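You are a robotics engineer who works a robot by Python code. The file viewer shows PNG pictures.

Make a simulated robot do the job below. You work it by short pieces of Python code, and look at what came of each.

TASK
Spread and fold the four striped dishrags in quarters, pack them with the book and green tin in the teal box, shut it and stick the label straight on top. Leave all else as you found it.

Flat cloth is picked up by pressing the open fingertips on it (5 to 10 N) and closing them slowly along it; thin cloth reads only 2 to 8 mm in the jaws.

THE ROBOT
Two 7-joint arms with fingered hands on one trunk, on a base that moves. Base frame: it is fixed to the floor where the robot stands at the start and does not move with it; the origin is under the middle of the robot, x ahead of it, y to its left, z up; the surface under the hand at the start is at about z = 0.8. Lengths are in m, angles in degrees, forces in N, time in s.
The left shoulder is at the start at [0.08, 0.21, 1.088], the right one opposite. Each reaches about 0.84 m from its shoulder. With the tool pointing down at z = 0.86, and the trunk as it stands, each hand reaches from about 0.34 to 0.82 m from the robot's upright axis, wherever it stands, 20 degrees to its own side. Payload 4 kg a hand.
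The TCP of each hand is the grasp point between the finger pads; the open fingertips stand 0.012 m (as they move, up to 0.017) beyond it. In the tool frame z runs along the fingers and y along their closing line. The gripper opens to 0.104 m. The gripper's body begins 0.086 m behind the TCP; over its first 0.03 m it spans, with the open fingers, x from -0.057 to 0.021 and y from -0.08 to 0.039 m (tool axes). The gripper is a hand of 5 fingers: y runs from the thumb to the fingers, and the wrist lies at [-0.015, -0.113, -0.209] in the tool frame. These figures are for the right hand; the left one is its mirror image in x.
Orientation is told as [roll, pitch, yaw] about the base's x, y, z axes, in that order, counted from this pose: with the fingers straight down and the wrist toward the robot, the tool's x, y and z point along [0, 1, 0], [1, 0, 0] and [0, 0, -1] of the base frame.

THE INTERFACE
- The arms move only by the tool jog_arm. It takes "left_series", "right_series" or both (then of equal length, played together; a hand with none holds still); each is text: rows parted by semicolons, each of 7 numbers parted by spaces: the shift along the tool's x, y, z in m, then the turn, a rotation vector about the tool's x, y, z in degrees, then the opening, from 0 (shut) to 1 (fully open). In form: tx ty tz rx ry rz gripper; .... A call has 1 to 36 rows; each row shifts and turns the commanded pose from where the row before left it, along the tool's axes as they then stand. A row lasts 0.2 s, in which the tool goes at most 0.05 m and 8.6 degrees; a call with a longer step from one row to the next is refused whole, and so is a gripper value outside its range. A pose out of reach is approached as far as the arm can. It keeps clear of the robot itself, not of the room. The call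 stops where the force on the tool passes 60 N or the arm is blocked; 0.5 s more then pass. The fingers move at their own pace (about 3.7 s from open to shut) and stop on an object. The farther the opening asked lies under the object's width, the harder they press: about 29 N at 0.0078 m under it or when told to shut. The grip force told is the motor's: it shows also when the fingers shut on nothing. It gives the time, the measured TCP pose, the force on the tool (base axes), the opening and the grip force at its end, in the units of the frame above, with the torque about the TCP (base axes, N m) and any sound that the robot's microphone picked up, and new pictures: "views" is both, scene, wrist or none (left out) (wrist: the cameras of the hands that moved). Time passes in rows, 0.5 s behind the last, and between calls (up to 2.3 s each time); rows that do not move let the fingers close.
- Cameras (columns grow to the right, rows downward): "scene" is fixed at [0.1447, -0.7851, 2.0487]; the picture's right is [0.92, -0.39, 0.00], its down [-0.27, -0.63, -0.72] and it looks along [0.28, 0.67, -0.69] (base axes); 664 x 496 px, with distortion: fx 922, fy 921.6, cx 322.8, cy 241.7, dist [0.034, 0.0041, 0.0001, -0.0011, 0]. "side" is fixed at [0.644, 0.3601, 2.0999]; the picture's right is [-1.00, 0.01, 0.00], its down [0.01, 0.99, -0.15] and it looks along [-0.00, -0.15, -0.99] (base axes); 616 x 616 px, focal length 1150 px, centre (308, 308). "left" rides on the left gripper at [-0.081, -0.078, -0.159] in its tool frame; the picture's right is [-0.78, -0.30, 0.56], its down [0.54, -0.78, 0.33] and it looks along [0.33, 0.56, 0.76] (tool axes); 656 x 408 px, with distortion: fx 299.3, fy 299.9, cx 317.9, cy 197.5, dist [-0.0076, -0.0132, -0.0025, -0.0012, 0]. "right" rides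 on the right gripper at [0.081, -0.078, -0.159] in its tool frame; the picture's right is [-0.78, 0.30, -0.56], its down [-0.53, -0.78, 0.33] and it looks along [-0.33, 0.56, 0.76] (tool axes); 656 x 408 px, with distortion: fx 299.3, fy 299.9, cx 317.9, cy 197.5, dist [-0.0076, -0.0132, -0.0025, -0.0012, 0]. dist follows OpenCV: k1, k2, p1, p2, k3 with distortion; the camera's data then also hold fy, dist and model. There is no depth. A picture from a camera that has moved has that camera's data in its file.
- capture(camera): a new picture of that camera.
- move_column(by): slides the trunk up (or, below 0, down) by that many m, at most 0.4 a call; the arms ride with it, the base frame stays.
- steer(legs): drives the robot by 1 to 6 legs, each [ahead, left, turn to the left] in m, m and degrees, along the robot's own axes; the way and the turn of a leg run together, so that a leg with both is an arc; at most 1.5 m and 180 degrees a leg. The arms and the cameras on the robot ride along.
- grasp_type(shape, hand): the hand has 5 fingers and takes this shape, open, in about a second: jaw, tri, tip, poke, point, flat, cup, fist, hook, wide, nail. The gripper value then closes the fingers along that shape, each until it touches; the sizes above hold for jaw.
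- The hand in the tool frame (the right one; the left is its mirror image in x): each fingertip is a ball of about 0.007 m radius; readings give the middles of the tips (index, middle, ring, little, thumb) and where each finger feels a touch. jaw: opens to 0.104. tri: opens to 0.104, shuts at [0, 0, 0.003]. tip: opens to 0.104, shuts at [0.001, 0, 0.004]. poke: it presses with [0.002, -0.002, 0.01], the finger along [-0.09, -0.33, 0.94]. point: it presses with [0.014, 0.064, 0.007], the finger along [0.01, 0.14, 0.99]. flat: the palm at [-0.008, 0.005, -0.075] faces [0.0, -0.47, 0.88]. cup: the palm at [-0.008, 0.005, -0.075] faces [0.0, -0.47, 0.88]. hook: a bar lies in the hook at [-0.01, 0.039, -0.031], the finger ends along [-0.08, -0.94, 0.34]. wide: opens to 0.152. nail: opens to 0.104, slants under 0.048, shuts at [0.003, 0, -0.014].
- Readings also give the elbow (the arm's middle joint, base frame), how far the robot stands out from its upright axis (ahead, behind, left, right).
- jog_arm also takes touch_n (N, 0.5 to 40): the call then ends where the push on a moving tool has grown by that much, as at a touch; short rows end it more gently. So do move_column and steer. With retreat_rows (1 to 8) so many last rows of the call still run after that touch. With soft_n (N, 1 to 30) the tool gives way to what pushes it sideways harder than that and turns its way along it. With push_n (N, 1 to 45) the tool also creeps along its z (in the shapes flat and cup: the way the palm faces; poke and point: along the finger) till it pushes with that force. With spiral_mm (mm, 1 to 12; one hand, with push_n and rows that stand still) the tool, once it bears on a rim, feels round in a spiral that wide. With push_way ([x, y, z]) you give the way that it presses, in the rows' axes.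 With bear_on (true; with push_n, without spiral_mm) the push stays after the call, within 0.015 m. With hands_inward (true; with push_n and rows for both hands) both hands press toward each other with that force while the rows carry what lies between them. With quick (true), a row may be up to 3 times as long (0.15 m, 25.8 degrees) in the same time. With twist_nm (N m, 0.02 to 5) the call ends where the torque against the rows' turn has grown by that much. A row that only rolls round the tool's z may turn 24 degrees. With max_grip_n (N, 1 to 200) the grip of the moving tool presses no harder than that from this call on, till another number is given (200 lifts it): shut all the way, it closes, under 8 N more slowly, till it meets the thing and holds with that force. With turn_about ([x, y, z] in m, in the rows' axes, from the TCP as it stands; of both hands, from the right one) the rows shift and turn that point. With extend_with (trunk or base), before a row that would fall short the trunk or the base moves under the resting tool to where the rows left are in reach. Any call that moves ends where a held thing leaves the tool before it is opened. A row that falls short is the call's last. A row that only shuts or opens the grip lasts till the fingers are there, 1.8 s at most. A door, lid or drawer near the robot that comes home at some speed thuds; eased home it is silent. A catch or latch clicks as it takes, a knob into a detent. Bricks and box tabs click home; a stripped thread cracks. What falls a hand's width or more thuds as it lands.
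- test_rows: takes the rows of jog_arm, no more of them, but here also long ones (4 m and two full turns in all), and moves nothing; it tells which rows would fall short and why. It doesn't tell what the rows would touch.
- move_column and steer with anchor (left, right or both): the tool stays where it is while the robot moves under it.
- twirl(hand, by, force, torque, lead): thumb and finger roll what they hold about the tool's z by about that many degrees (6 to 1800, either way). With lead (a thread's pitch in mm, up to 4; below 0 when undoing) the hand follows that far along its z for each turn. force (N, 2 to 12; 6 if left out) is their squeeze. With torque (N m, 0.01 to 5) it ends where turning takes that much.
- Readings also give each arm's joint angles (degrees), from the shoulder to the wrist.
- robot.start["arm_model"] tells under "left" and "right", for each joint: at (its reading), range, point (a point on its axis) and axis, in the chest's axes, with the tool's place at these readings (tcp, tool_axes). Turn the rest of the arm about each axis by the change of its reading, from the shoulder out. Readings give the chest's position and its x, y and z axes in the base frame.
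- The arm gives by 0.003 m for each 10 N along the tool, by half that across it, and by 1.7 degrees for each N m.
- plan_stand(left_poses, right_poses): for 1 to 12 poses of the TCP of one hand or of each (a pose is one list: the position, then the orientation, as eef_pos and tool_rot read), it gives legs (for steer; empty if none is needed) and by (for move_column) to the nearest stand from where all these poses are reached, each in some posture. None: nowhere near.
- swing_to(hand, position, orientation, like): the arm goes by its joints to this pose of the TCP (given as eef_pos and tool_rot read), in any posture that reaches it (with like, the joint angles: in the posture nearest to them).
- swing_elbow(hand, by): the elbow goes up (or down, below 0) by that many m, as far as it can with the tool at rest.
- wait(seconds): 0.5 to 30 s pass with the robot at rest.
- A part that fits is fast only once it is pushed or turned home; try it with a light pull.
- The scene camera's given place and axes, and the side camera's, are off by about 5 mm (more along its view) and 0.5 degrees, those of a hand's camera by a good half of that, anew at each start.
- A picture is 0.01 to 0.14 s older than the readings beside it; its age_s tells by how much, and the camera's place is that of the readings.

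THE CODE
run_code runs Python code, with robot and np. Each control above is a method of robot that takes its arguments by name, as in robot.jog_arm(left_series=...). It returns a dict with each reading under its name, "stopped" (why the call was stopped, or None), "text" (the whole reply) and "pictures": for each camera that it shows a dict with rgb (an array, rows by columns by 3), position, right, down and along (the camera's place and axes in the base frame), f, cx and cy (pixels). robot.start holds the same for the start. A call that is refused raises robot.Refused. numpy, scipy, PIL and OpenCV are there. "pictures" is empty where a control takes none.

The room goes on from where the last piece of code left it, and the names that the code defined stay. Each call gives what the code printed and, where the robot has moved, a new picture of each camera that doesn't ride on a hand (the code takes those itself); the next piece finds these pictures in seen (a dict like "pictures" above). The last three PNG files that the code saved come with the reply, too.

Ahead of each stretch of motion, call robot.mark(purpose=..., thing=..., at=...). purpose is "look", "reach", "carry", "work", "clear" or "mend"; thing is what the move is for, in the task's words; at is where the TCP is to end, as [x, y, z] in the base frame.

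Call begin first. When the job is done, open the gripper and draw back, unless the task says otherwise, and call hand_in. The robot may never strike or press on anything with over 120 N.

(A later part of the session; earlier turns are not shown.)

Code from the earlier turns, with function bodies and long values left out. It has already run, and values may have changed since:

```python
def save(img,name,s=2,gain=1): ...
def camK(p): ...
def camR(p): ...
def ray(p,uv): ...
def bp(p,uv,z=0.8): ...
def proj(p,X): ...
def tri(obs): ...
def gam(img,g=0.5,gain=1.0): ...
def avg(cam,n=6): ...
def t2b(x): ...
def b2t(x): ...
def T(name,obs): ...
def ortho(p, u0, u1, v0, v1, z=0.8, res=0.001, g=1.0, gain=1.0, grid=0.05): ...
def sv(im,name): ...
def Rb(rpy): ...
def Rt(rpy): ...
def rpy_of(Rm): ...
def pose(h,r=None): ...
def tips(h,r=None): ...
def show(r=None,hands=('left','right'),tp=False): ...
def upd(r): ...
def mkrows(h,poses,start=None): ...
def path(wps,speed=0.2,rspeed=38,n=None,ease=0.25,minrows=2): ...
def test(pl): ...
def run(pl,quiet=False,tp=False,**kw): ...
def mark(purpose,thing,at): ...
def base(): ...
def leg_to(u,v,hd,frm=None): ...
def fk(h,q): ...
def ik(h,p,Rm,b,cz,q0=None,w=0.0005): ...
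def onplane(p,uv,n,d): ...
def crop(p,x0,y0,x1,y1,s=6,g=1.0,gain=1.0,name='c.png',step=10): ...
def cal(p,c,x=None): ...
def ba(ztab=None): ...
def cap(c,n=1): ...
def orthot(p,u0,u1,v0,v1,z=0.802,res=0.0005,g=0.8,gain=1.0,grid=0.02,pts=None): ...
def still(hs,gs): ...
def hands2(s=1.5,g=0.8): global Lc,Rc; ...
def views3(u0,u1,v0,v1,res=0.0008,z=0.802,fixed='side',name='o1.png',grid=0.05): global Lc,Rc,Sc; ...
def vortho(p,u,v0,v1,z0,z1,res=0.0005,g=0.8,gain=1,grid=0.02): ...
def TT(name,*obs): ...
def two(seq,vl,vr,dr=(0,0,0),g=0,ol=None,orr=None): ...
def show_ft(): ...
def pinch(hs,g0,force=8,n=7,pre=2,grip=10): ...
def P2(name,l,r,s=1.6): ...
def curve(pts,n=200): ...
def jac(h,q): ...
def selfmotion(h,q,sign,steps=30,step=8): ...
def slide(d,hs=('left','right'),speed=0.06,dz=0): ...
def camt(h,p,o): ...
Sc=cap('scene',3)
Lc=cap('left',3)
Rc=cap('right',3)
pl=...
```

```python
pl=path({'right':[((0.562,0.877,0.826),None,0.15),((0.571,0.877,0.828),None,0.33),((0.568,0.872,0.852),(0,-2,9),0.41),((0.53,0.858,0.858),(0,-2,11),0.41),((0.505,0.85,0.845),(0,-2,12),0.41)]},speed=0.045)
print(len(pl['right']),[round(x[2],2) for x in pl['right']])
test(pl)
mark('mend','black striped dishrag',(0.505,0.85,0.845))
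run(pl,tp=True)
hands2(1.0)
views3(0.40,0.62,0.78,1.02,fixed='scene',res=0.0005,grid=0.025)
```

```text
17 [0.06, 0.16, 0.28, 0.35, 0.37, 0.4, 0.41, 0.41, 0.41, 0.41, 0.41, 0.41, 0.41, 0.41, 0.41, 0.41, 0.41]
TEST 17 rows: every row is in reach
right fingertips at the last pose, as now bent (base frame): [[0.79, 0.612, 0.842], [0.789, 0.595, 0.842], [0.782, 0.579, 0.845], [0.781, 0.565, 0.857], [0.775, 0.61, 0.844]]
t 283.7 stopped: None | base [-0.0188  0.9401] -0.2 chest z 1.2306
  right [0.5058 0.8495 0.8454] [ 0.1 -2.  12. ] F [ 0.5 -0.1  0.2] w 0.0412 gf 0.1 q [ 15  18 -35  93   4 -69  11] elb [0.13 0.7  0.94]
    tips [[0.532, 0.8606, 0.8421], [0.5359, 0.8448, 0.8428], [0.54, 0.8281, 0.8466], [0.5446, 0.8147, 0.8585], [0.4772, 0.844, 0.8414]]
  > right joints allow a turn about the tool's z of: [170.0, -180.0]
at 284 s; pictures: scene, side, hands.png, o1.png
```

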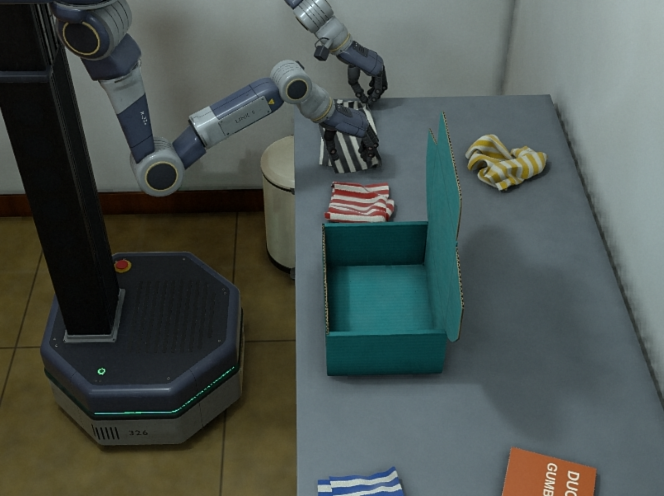

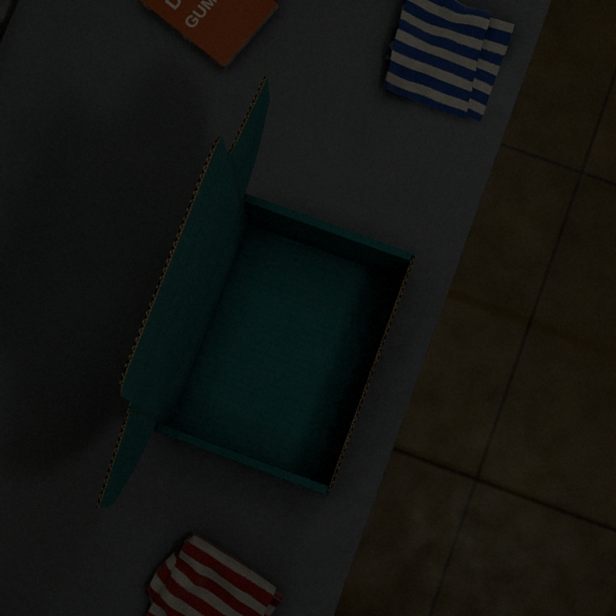

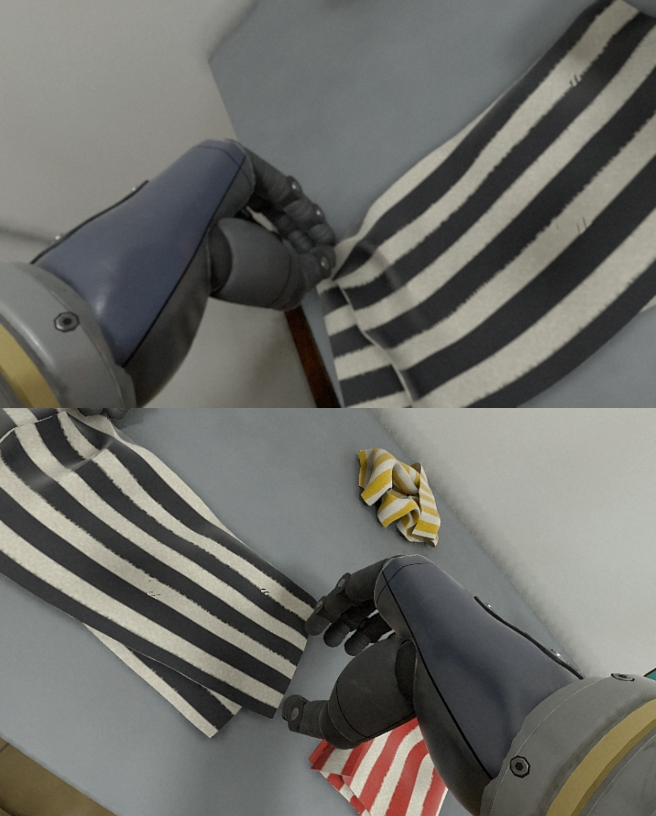

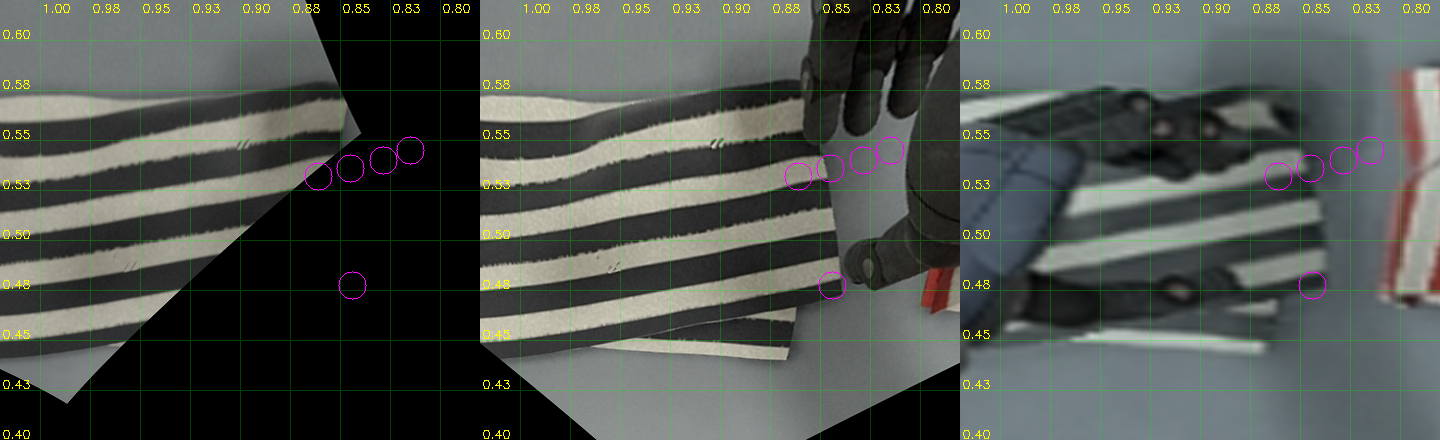

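```python
pl=path({'right':[((0.507,0.852,0.826),(0,-2,12),0.41),((0.507,0.852,0.814),(0,-2,12),0.41)]},speed=0.05)
run(pl,tp=True)
pinch(('right',),0.41,force=7,n=7,grip=10)
hands2(1.0)
views3(0.40,0.62,0.78,1.02,fixed='scene',res=0.0005,grid=0.025)
```

```text
t 285.0 stopped: None | base [-0.0188  0.9401] -0.2 chest z 1.2306
  right [0.5065 0.852  0.814 ] [ 0.1 -2.  12. ] F [0.2 0.5 0.5] w 0.0412 gf 0.0 q [ 15  16 -36  89   3 -64  11] elb [0.12 0.7  0.94]
    tips [[0.5327, 0.8632, 0.8107], [0.5366, 0.8474, 0.8114], [0.5407, 0.8306, 0.8152], [0.5453, 0.8173, 0.8271], [0.4779, 0.8465, 0.81]]
  > right joints allow a turn about the tool's z of: [160.0, -150.0]
t 288.2 stopped: None | base [-0.0188  0.9401] -0.2 chest z 1.2306
  right [0.5087 0.8524 0.8112] [ 0.1 -2.6 12. ] F [1.  0.4 7.1] w 0.0179 gf 10.2 q [ 15  16 -35  88   3 -62  10] elb [0.12 0.7  0.94]
    tips [[0.5206, 0.8613, 0.8101], [0.5258, 0.8442, 0.8093], [0.5264, 0.8278, 0.8114], [0.5308, 0.8139, 0.8246], [0.5042, 0.8535, 0.8119]]
  > left_mean force: [-0.4, 2.16, 1.41]
  > right_mean force: [0.76, 0.01, 6.02]
  > right joints allow a turn about the tool's z of: [160.0, -150.0]
at 288 s; pictures: scene, side, hands.png, o1.png
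```

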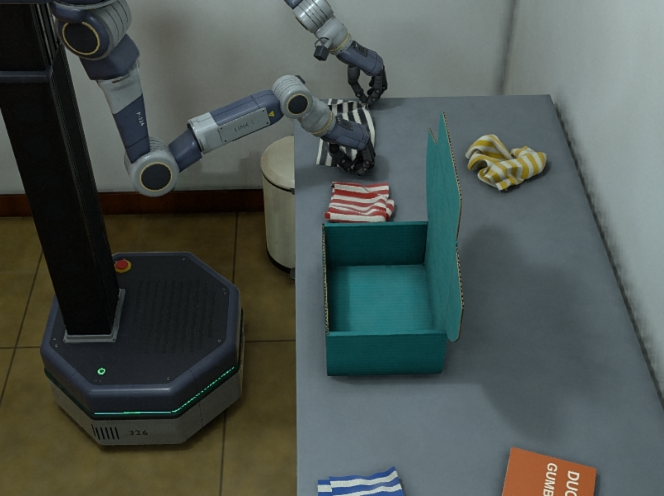

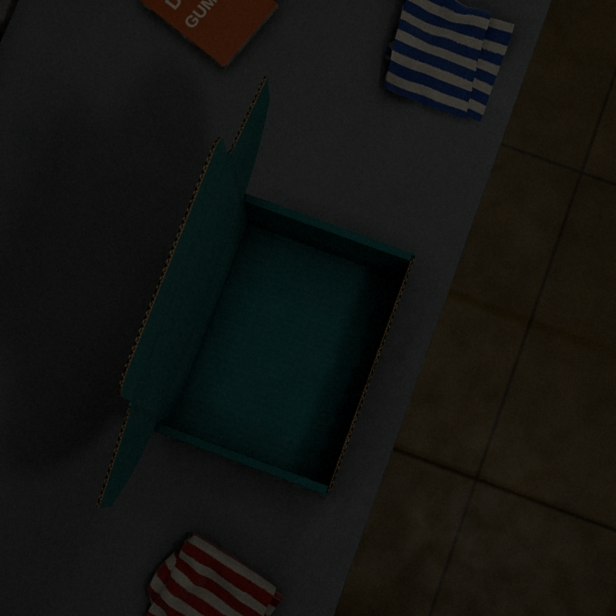

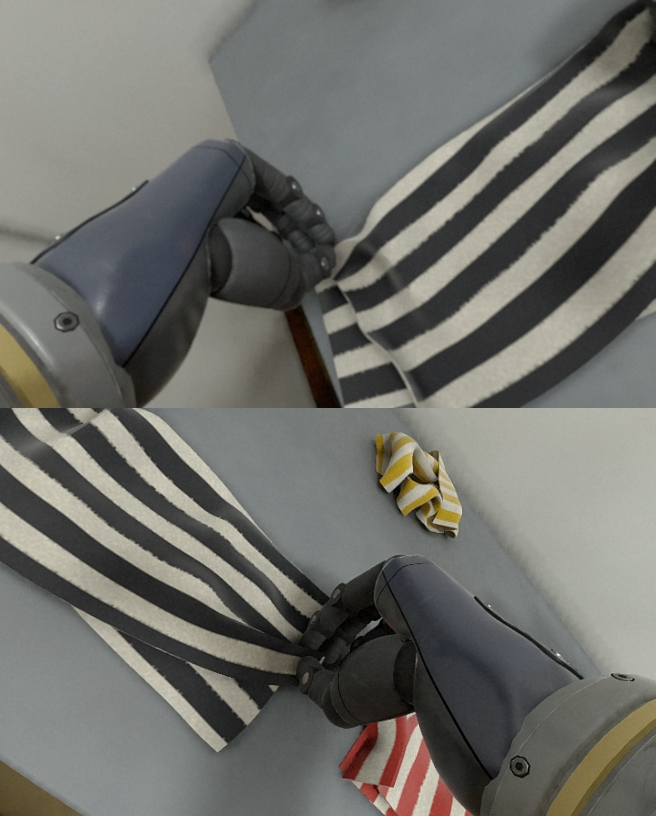

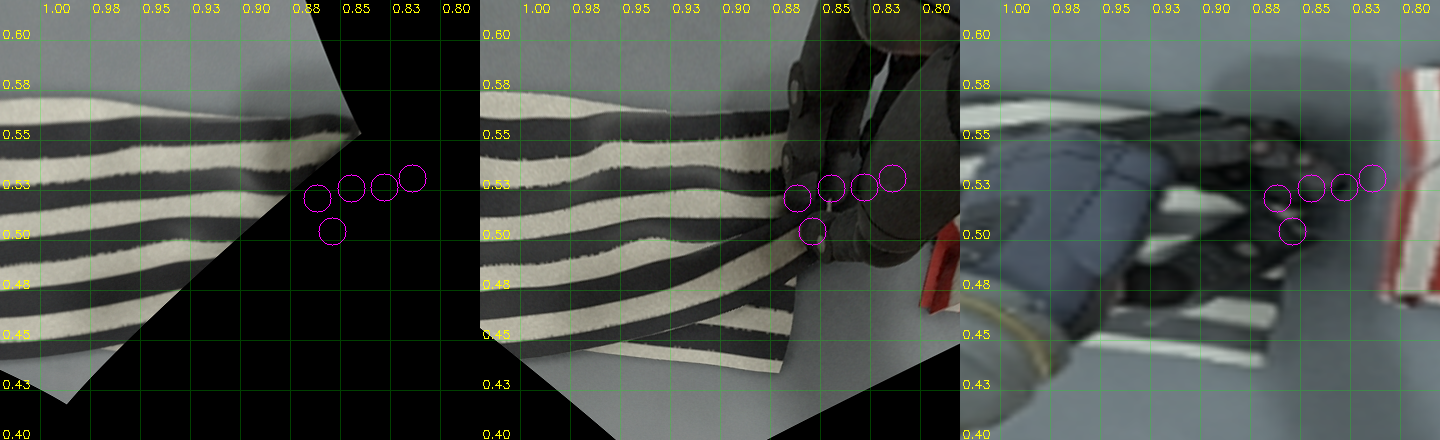

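```python
pl=path({'right':[((0.515,0.854,0.84),(0,-2,8),0),((0.525,0.858,0.872),(0,-2,2),0)]},speed=0.06)
run(pl,tp=True)
hands2(1.0)
views3(0.40,0.62,0.78,1.02,fixed='scene',res=0.0005,grid=0.025)
crop(Sc,290,80,420,190,s=7,name='c2.png')
```

```text
t 290.3 stopped: None | base [-0.0188  0.9401] -0.2 chest z 1.2306
  right [0.5239 0.8581 0.8671] [-0.2 -1.4  1.9] F [-0.4 -0.9 -1.7] w 0.0081 gf 9.8 q [  8  24 -34  91  -3 -76  26] elb [0.17 0.7  0.95]
    tips [[0.5345, 0.8643, 0.8633], [0.5349, 0.8466, 0.8643], [0.533, 0.8304, 0.8675], [0.5341, 0.8156, 0.8812], [0.5215, 0.8582, 0.8662]]
  > right joints allow a turn about the tool's z of: [140.0, -160.0]
  off goal right [-0.0011  0.0001 -0.0049]
at 290 s; pictures: scene, side, hands.png, o1.png, c2.png
```

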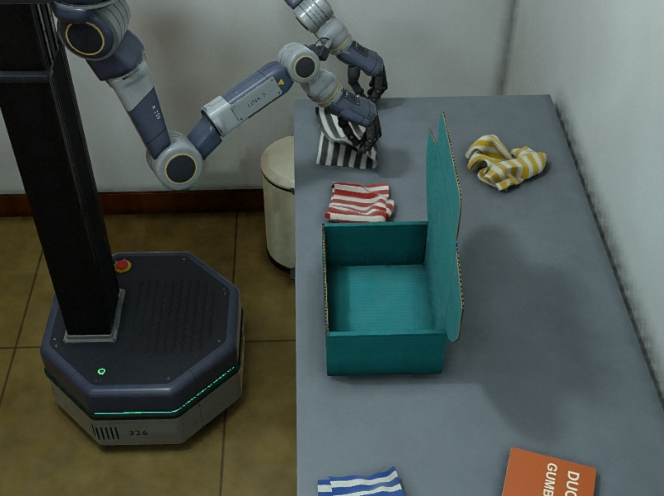

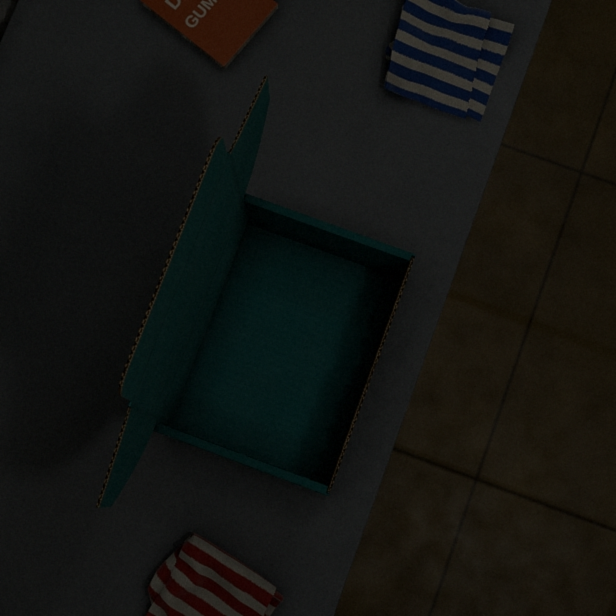

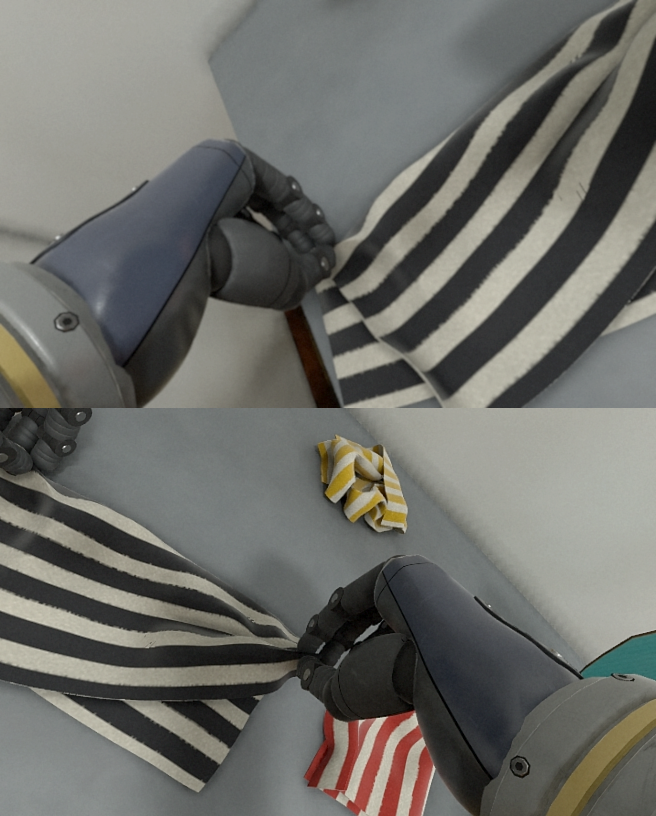

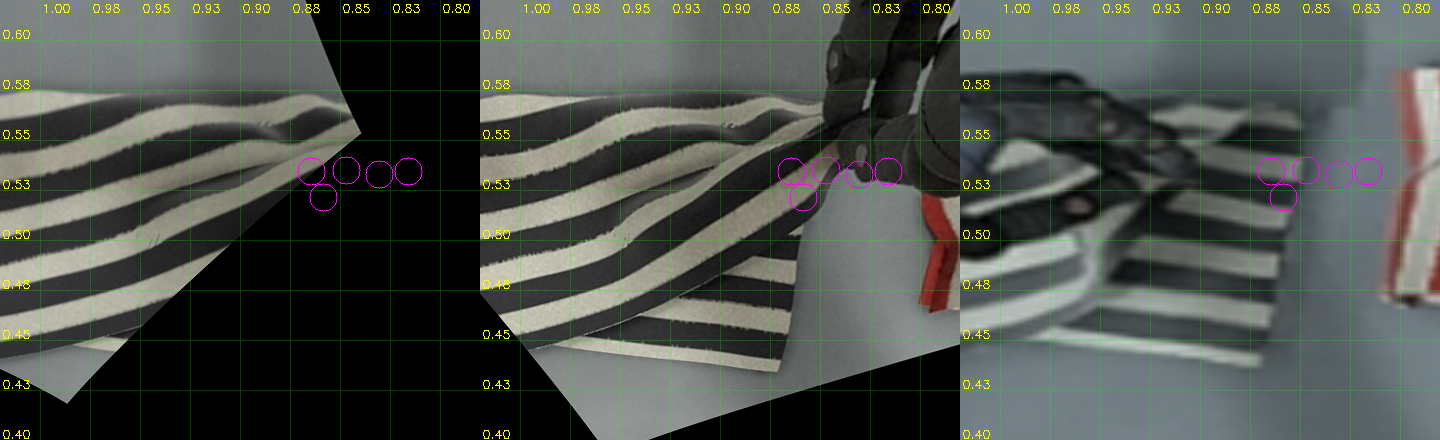

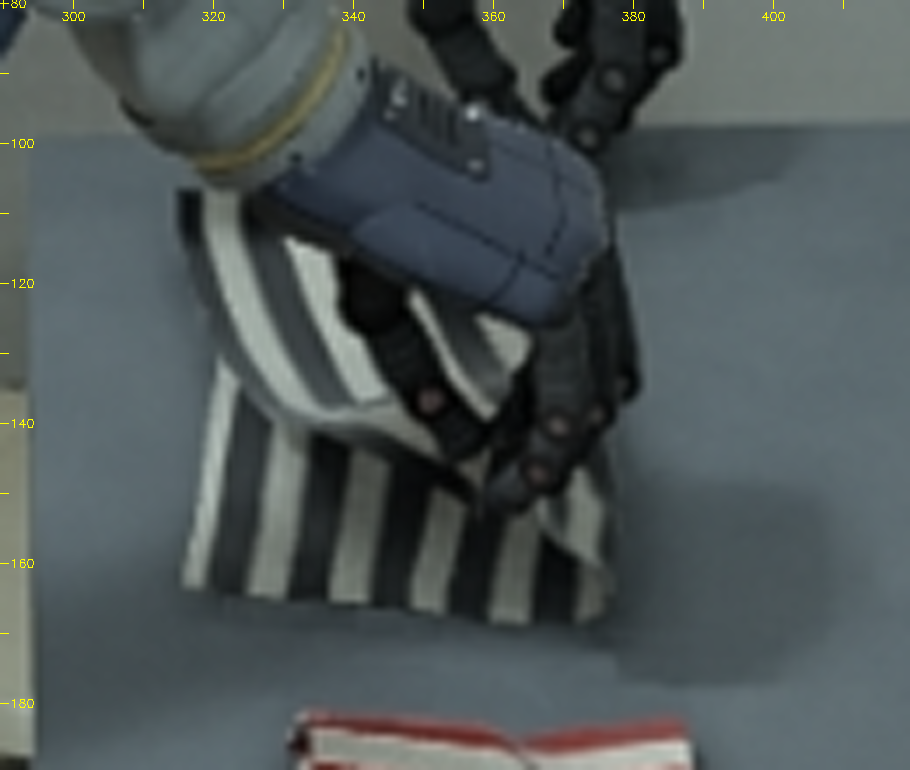

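```python
pl=path({'right':[((0.503,0.863,0.858),(0,-2,-4),0),((0.486,0.867,0.836),(0,-2,-8),0),((0.479,0.869,0.82),(0,-2,-9),0)]},speed=0.06)
run(pl,tp=True)
Rc=cap('right'); a=orthot(Rc,0.40,0.62,0.78,1.02,0.802,0.0005,grid=0.025)
pl=path({'right':[((0.475,0.869,0.82),None,0.15),((0.466,0.87,0.821),None,0.41),((0.466,0.87,0.835),None,0.41),((0.47,0.875,0.865),None,0.41)]},speed=0.03)
print([round(x[2],2) for x in pl['right']])
run(pl,tp=True)
hands2(1.0)
views3(0.40,0.62,0.80,1.12,fixed='scene',res=0.0007,grid=0.025)
sv(a,'o2.png')
```

```text
t 292.4 stopped: None | base [-0.0188  0.9401] -0.2 chest z 1.2306
  right [0.4789 0.8689 0.8202] [-0.4 -1.9 -8.8] F [ 0.5  0.5 -0.1] w 0.0045 gf 10.5 q [  4  14 -36  92 -18 -74  42] elb [0.12 0.71 0.94]
    tips [[0.4902, 0.8731, 0.8168], [0.4865, 0.856, 0.8172], [0.4798, 0.8403, 0.8206], [0.4799, 0.825, 0.8333], [0.4762, 0.8692, 0.8192]]
  > right joints allow a turn about the tool's z of: [150.0, -210.0]
[0.06, 0.18, 0.32, 0.41, 0.41, 0.41, 0.41, 0.41, 0.41, 0.41, 0.41, 0.41, 0.41]
t 295.3 stopped: None | base [-0.0188  0.9401] -0.2 chest z 1.2306
  right [0.4706 0.8747 0.866 ] [-0.3 -2.  -8.8] F [ 0.6  0.1 -0.3] w 0.0406 gf 0.0 q [  2  17 -36  99 -16 -84  41] elb [0.13 0.72 0.94]
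    tips [[0.4988, 0.8758, 0.8625], [0.4974, 0.8592, 0.8636], [0.4949, 0.8427, 0.8674], [0.4939, 0.8275, 0.88], [0.443, 0.8791, 0.8621]]
  > right joints allow a turn about the tool's z of: [60.0, -220.0]
at 295 s; pictures: scene, side, hands.png, o1.png, o2.png
```

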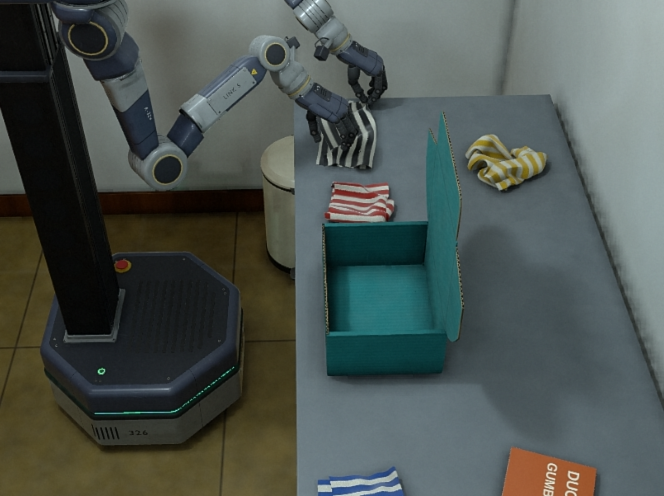

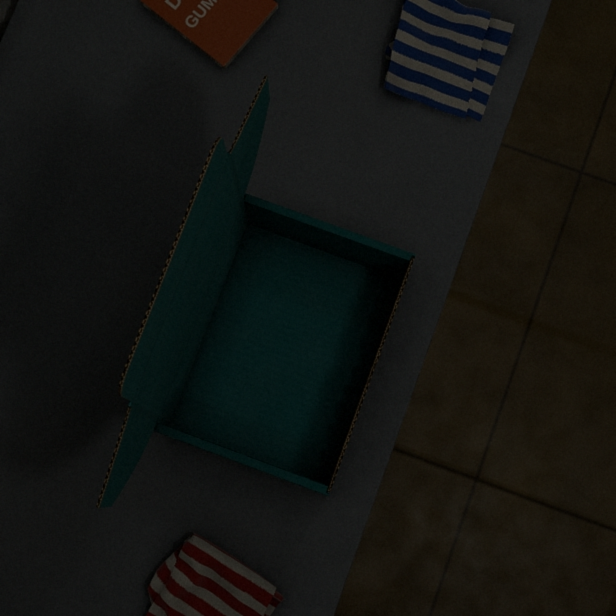

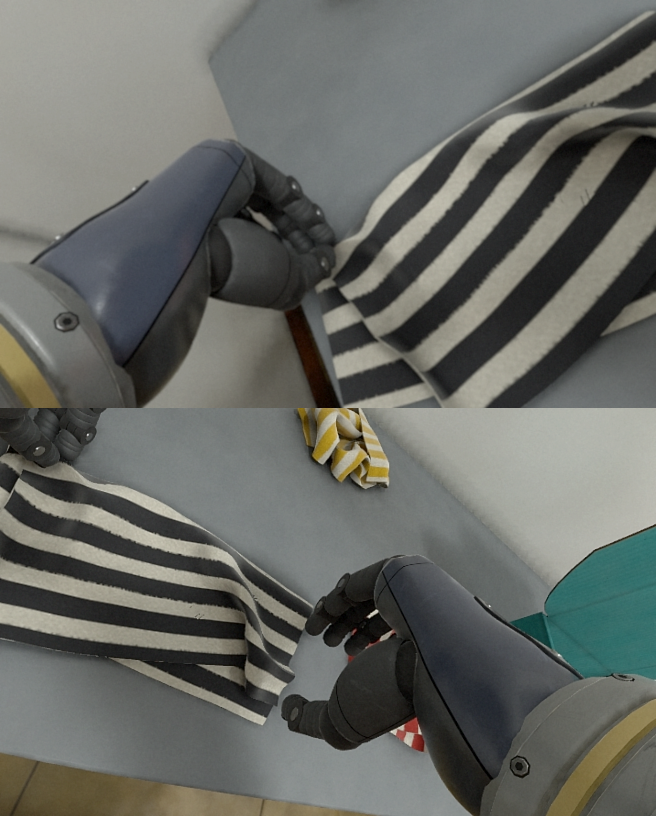

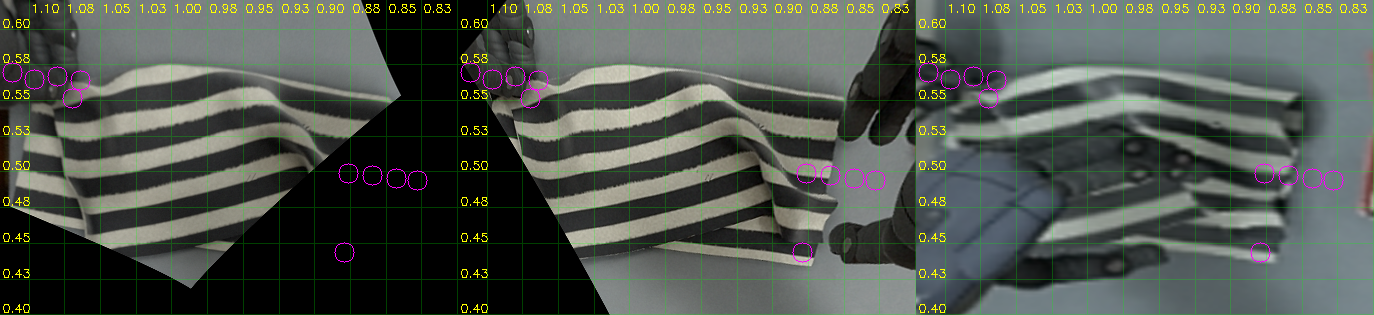

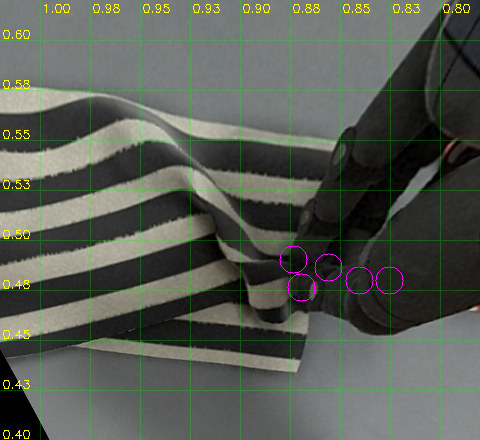

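```python
print(camt('left',(0.485,1.03,0.845),(0,-2,-32)),camt('right',(0.475,0.885,0.83),(0,-2,8)))
pl=path({'left':[((0.560,1.0694,0.826),None,0.15),((0.569,1.0694,0.828),None,0.33),((0.566,1.068,0.852),(0,-2,-12),0.41),((0.525,1.052,0.86),(0,-2,-26),0.41),((0.487,1.035,0.845),(0,-2,-32),0.41)],
 'right':[((0.471,0.875,0.864),(0,-2,-7),0.41),((0.472,0.877,0.86),(0,-2,-4),0.41),((0.473,0.88,0.852),(0,-2,1),0.41),((0.475,0.884,0.838),(0,-2,8),0.41),((0.475,0.885,0.83),(0,-2,8),0.41)]},speed=0.045)
print(len(pl['left']),[round(x[2],2) for x in pl['left']])
print(min(np.linalg.norm(camt('left',a[0],a[1])-camt('right',b[0],b[1])) for a,b in zip(pl['left'],pl['right'])))
test(pl)
```

```text
[0.3713 1.0056 1.0012] [0.381  0.9536 0.9862]
19 [0.06, 0.17, 0.28, 0.35, 0.37, 0.4, 0.41, 0.41, 0.41, 0.41, 0.41, 0.41, 0.41, 0.41, 0.41, 0.41, 0.41, 0.41, 0.41]
0.05941921439350842
TEST 19 rows: every row is in reach
left fingertips at the last pose, as now bent (base frame): [[0.831, 0.777, 0.841], [0.845, 0.786, 0.842], [0.855, 0.798, 0.845], [0.869, 0.807, 0.857], [0.827, 0.79, 0.843]]
right fingertips at the last pose, as now bent (base frame): [[0.793, 0.651, 0.826], [0.79, 0.635, 0.826], [0.786, 0.618, 0.83], [0.784, 0.603, 0.842], [0.736, 0.659, 0.825]]
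at 295 s; pictures: scene, side
```

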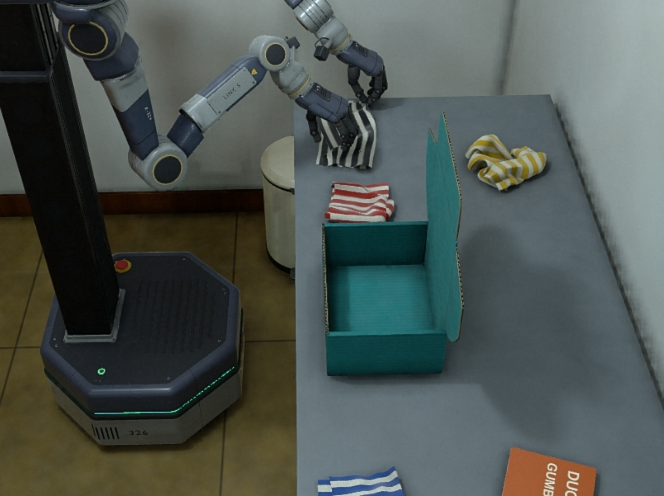

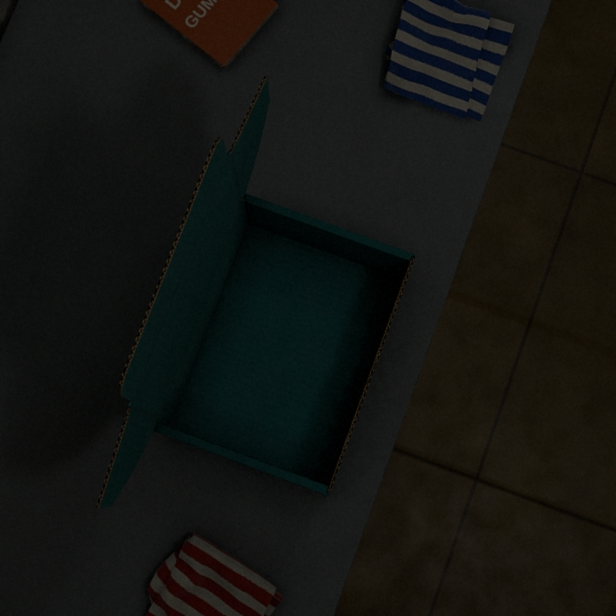

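```python
mark('mend','black striped dishrag',(0.487,1.035,0.845))
run(pl,tp=True)
hands2(1.0)
views3(0.40,0.62,0.80,1.14,fixed='scene',res=0.0007,grid=0.025)
```

```text
t 299.4 stopped: None | base [-0.0188  0.9401] -0.2 chest z 1.2306
  left [0.4873 1.0348 0.8449] [  0.3  -1.8 -31.8] F [-1.   1.8  0.7] w 0.0409 gf 0.1 q [  44   72 -112   95   41  -38   44] elb [0.26 1.36 1.15]
    tips [[0.5087, 1.0146, 0.8415], [0.5173, 1.0296, 0.8423], [0.5263, 1.0425, 0.8458], [0.5359, 1.0552, 0.858], [0.4628, 1.0503, 0.8407]]
  right [0.4745 0.885  0.8297] [-0.  -2.   7.5] F [ 0.8 -0.6  0.1] w 0.0406 gf 0.1 q [  7  13 -36  95  -7 -69  23] elb [0.11 0.71 0.94]
    tips [[0.5013, 0.894, 0.8263], [0.5045, 0.8777, 0.8272], [0.5068, 0.8611, 0.8309], [0.5101, 0.8462, 0.8435], [0.4468, 0.8815, 0.8258]]
  > left joints allow a turn about the tool's z of: [10.0, -160.0]
  > right joints allow a turn about the tool's z of: [160.0, -200.0]
at 299 s; pictures: scene, side, hands.png, o1.png
```

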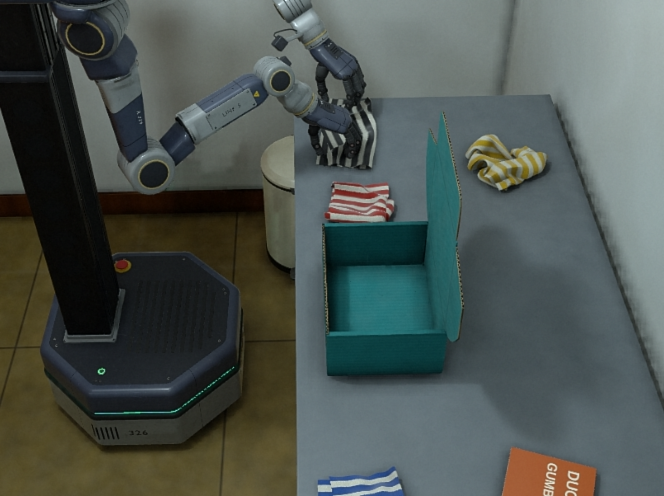

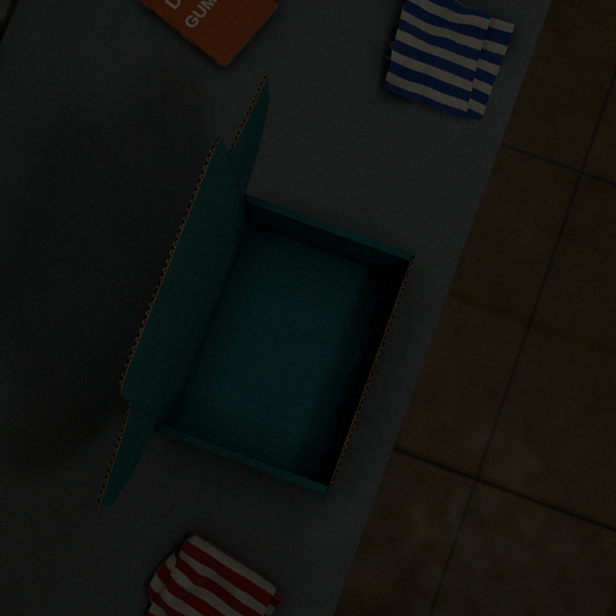

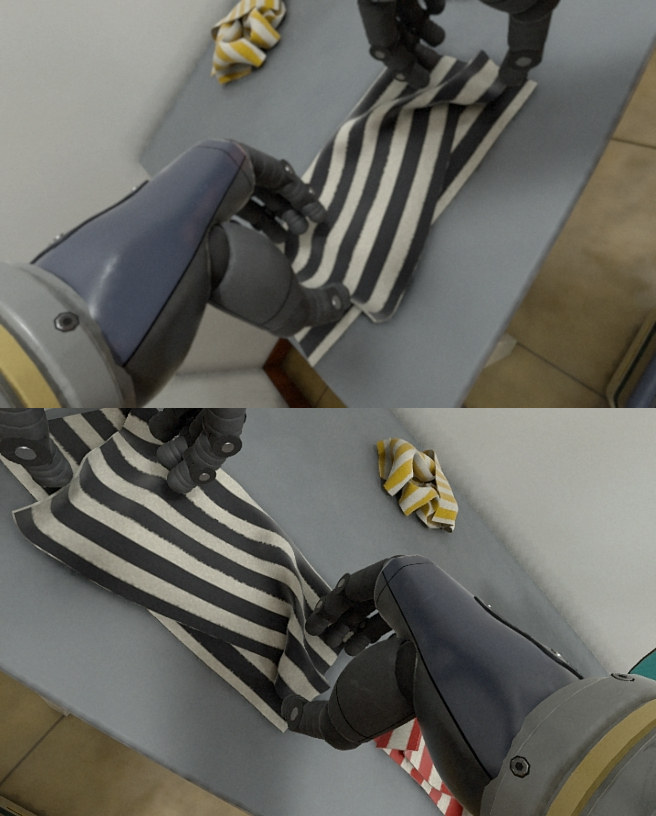

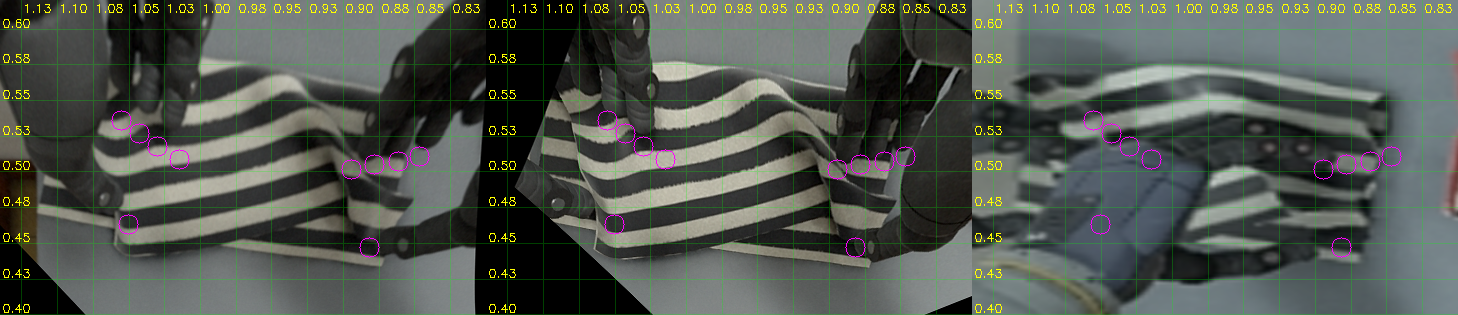

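```python
def tcp_for(h,tip_t,o,tip_tool):
    return np.array(tip_t)-Rt(o)@np.array(tip_tool)
pL,RL=pose('left'); thL=RL.T@(np.array(tips('left')[4])-pL); print(thL)
oL=(0,-12,-36); oR=(0,-2,4)
a=tcp_for('left',(0.449,1.046,0.8085),oL,thL); b=tcp_for('left',(0.459,1.096,0.8075),oL,thL)
print(a,b)
pl=path({'left':[(a+[0,0,0.014],oL,0.41),(a,oL,0.41)],'right':[((0.482,0.881,0.822),oR,0.41),((0.482,0.881,0.8135),oR,0.41)]},speed=0.04)
print(min(np.linalg.norm(camt('left',x[0],x[1])-camt('right',y[0],y[1])) for x,y in zip(pl['left'],pl['right'])))
test(pl)
run(pl,tp=True)
hands2(1.0)
```

```text
[ 0.0002 -0.0291  0.0033]
[0.4714 1.0295 0.8178] [0.4814 1.0795 0.8168]
0.06341765438224074
TEST 6 rows: every row is in reach
left fingertips at the last pose, as now bent (base frame): [[0.823, 0.761, 0.819], [0.838, 0.77, 0.819], [0.852, 0.779, 0.823], [0.864, 0.788, 0.836], [0.798, 0.811, 0.808]]
right fingertips at the last pose, as now bent (base frame): [[0.799, 0.643, 0.81], [0.795, 0.627, 0.81], [0.789, 0.61, 0.814], [0.786, 0.595, 0.826], [0.742, 0.654, 0.809]]
t 301.6 stopped: None | base [-0.0188  0.9401] -0.2 chest z 1.2307
  left [0.471  1.0297 0.8191] [ -0.4 -12.  -36.2] F [-2.   1.9  2.7] w 0.0412 gf 0.0 q [  54   61 -116   96   24  -26   42] elb [0.2  1.38 1.09]
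    tips [[0.4909, 1.0079, 0.8209], [0.5005, 1.0222, 0.8214], [0.5101, 1.0347, 0.8248], [0.519, 1.048, 0.8369], [0.4487, 1.0463, 0.8098]]
  right [0.483  0.8811 0.8138] [ 0.  -1.8  4.5] F [-0.3  0.2  3. ] w 0.0409 gf 0.0 q [  7  14 -35  91  -9 -67  26] elb [0.11 0.71 0.94]
    tips [[0.5102, 0.8887, 0.8103], [0.5119, 0.8721, 0.8105], [0.514, 0.8556, 0.8149], [0.5166, 0.8406, 0.8275], [0.4551, 0.879, 0.81]]
  > left joints allow a turn about the tool's z of: [310.0, -140.0]
  > right joints allow a turn about the tool's z of: [150.0, -190.0]
at 302 s; pictures: scene, side, hands.png
```

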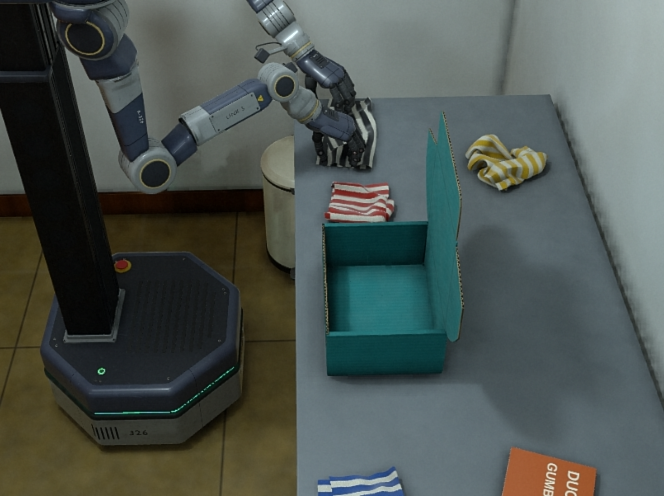

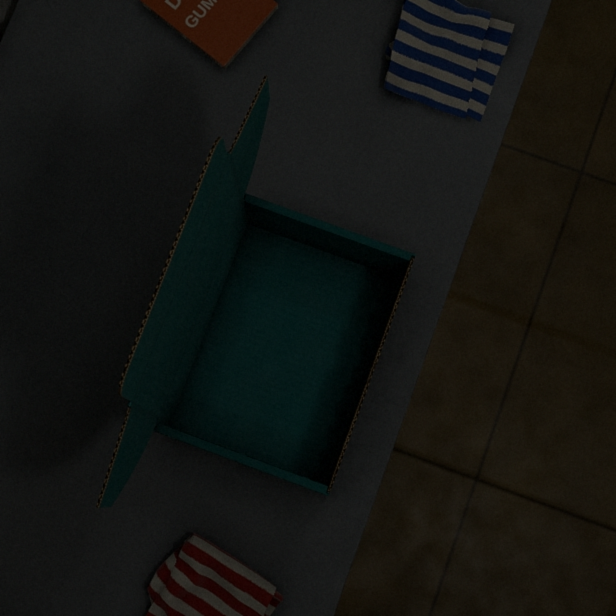

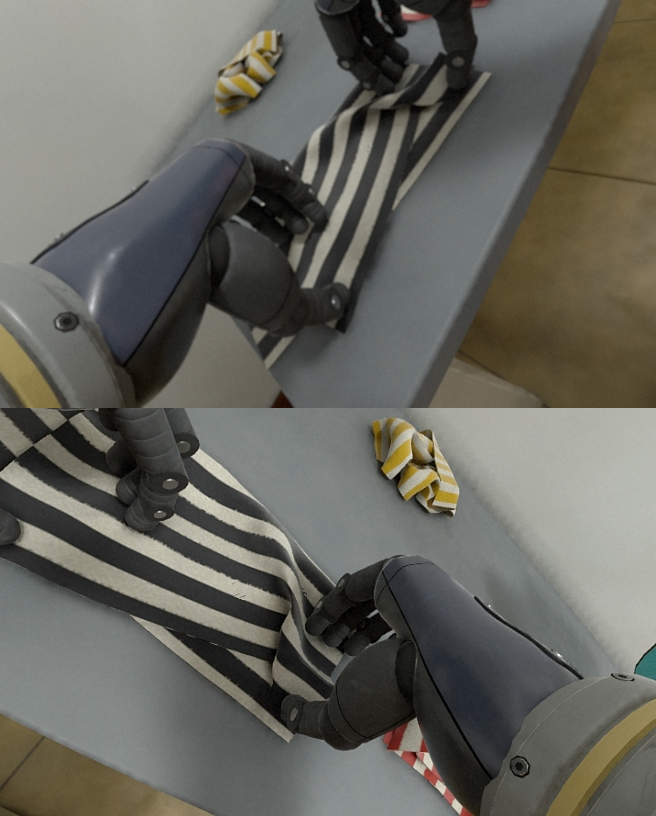

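```python
pl=slide((0.008,0.04),hs=('left',),speed=0.04,dz=-0.0012)
run(pl,tp=True)
hands2(1.0)
views3(0.40,0.62,0.80,1.14,fixed='scene',res=0.0007,grid=0.025)
```

```text
t 303.4 stopped: None | base [-0.0188  0.9401] -0.2 chest z 1.2307
  left [0.4787 1.0684 0.8192] [ -0.5 -12.1 -36.2] F [-1.1  0.3  4.8] w 0.0412 gf 0.1 q [  57   67 -120   94   29  -19   40] elb [0.2  1.39 1.12]
    tips [[0.4986, 1.0465, 0.8211], [0.5082, 1.0609, 0.8216], [0.5178, 1.0734, 0.8249], [0.5267, 1.0867, 0.837], [0.4564, 1.0849, 0.8099]]
  > left joints allow a turn about the tool's z of: [310.0, -170.0]
at 303 s; pictures: scene, side, hands.png, o1.png
```

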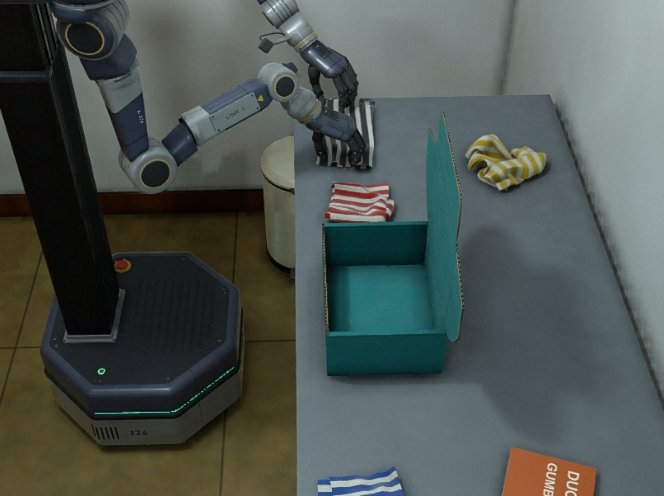

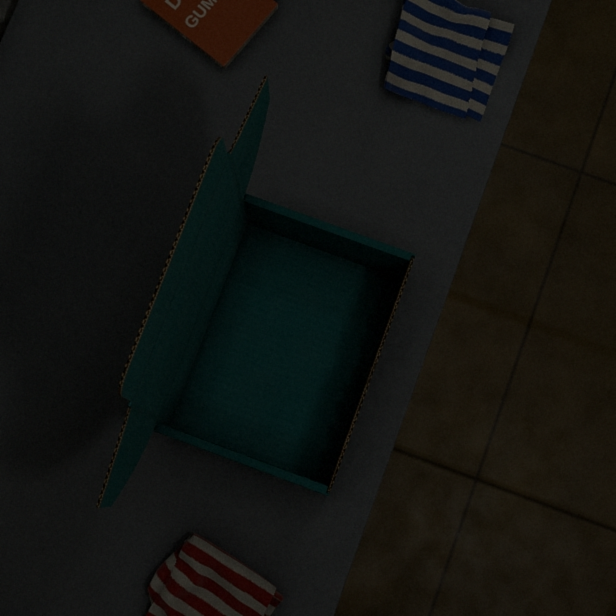

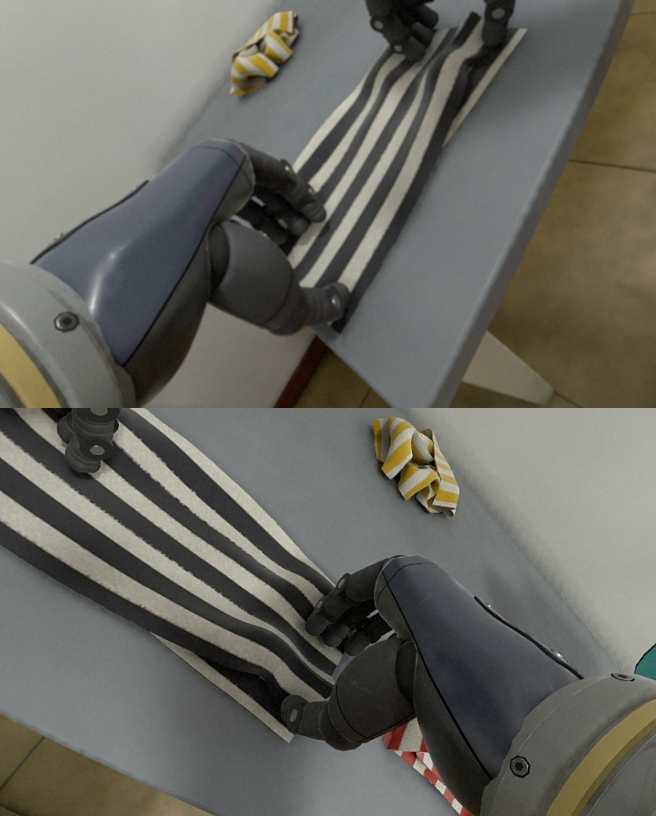

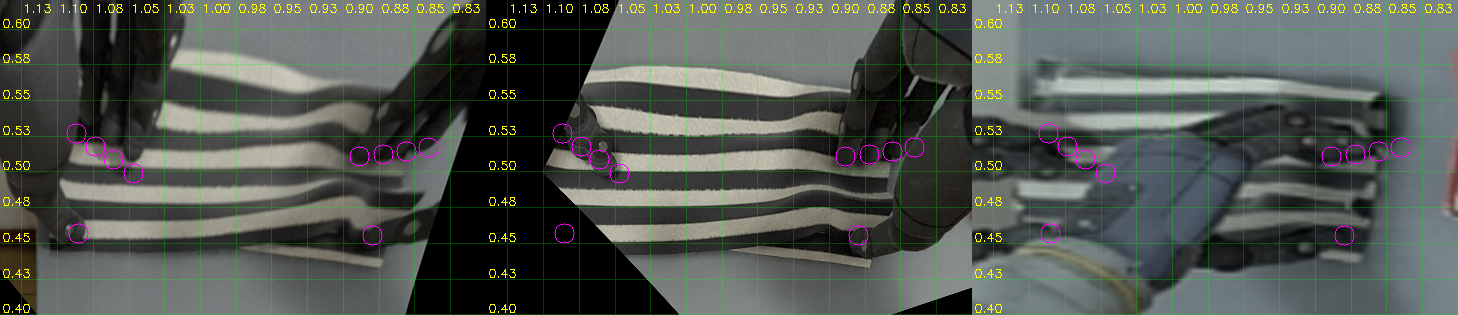

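```python
pl=path({'left':[((0.478,1.072,0.845),(0,-12,-36),0.41),((0.47,1.13,0.90),(0,-10,-33),0.41),((0.47,1.19,0.94),(0,-8,-30),0.41)],
 'right':[((0.483,0.882,0.842),(0,-2,10),0.41),((0.492,0.93,0.865),(0,-2,50),0.41),((0.50,0.985,0.845),(0,-2,90),0.41)]},speed=0.14)
print(len(pl['left']),min(np.linalg.norm(camt('left',x[0],x[1])-camt('right',y[0],y[1])) for x,y in zip(pl['left'],pl['right'])))
test(pl)
mark('reach','black striped dishrag',(0.50,0.985,0.815))
run(pl,tp=True)
hands2(1.0)
views3(0.40,0.62,0.82,1.14,fixed='scene',res=0.0007,grid=0.025)
```

```text
16 0.12646475472188146
TEST 16 rows: every row is in reach
left fingertips at the last pose, as now bent (base frame): [[0.883, 0.913, 0.938], [0.896, 0.924, 0.938], [0.91, 0.934, 0.942], [0.922, 0.943, 0.954], [0.852, 0.961, 0.931]]
right fingertips at the last pose, as now bent (base frame): [[0.828, 0.765, 0.842], [0.844, 0.758, 0.842], [0.86, 0.753, 0.846], [0.875, 0.749, 0.858], [0.813, 0.709, 0.841]]
t 308.1 stopped: None | base [-0.0188  0.9401] -0.2 chest z 1.2303
  left [0.4702 1.1914 0.9379] [  0.1  -8.  -29.9] F [-0.7  1.9 -0.2] w 0.042 gf 0.0 q [ 80  61 -91 105  67 -52  -7] elb [0.09 1.41 1.09]
    tips [[0.4924, 1.1718, 0.9376], [0.5004, 1.1871, 0.9384], [0.5087, 1.2005, 0.9418], [0.5167, 1.2142, 0.9541], [0.4457, 1.2057, 0.9306]]
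  right [0.5001 0.9852 0.8447] [-0.2 -2.3 89.8] F [ 0.7 -1.6 -0.6] w 0.0406 gf 0.0 q [  2  44 -38  58  60 -76 -63] elb [0.26 0.71 1.  ]
    tips [[0.4948, 1.0129, 0.8414], [0.5115, 1.0133, 0.8417], [0.5281, 1.0139, 0.8462], [0.5433, 1.0152, 0.8588], [0.4999, 0.9572, 0.8407]]
  > left joints allow a turn about the tool's z of: [170.0, -100.0]
  > right joints allow a turn about the tool's z of: [190.0, -50.0]
  off goal left [ 0.0002  0.0014 -0.0021]
at 308 s; pictures: scene, side, hands.png, o1.png
```

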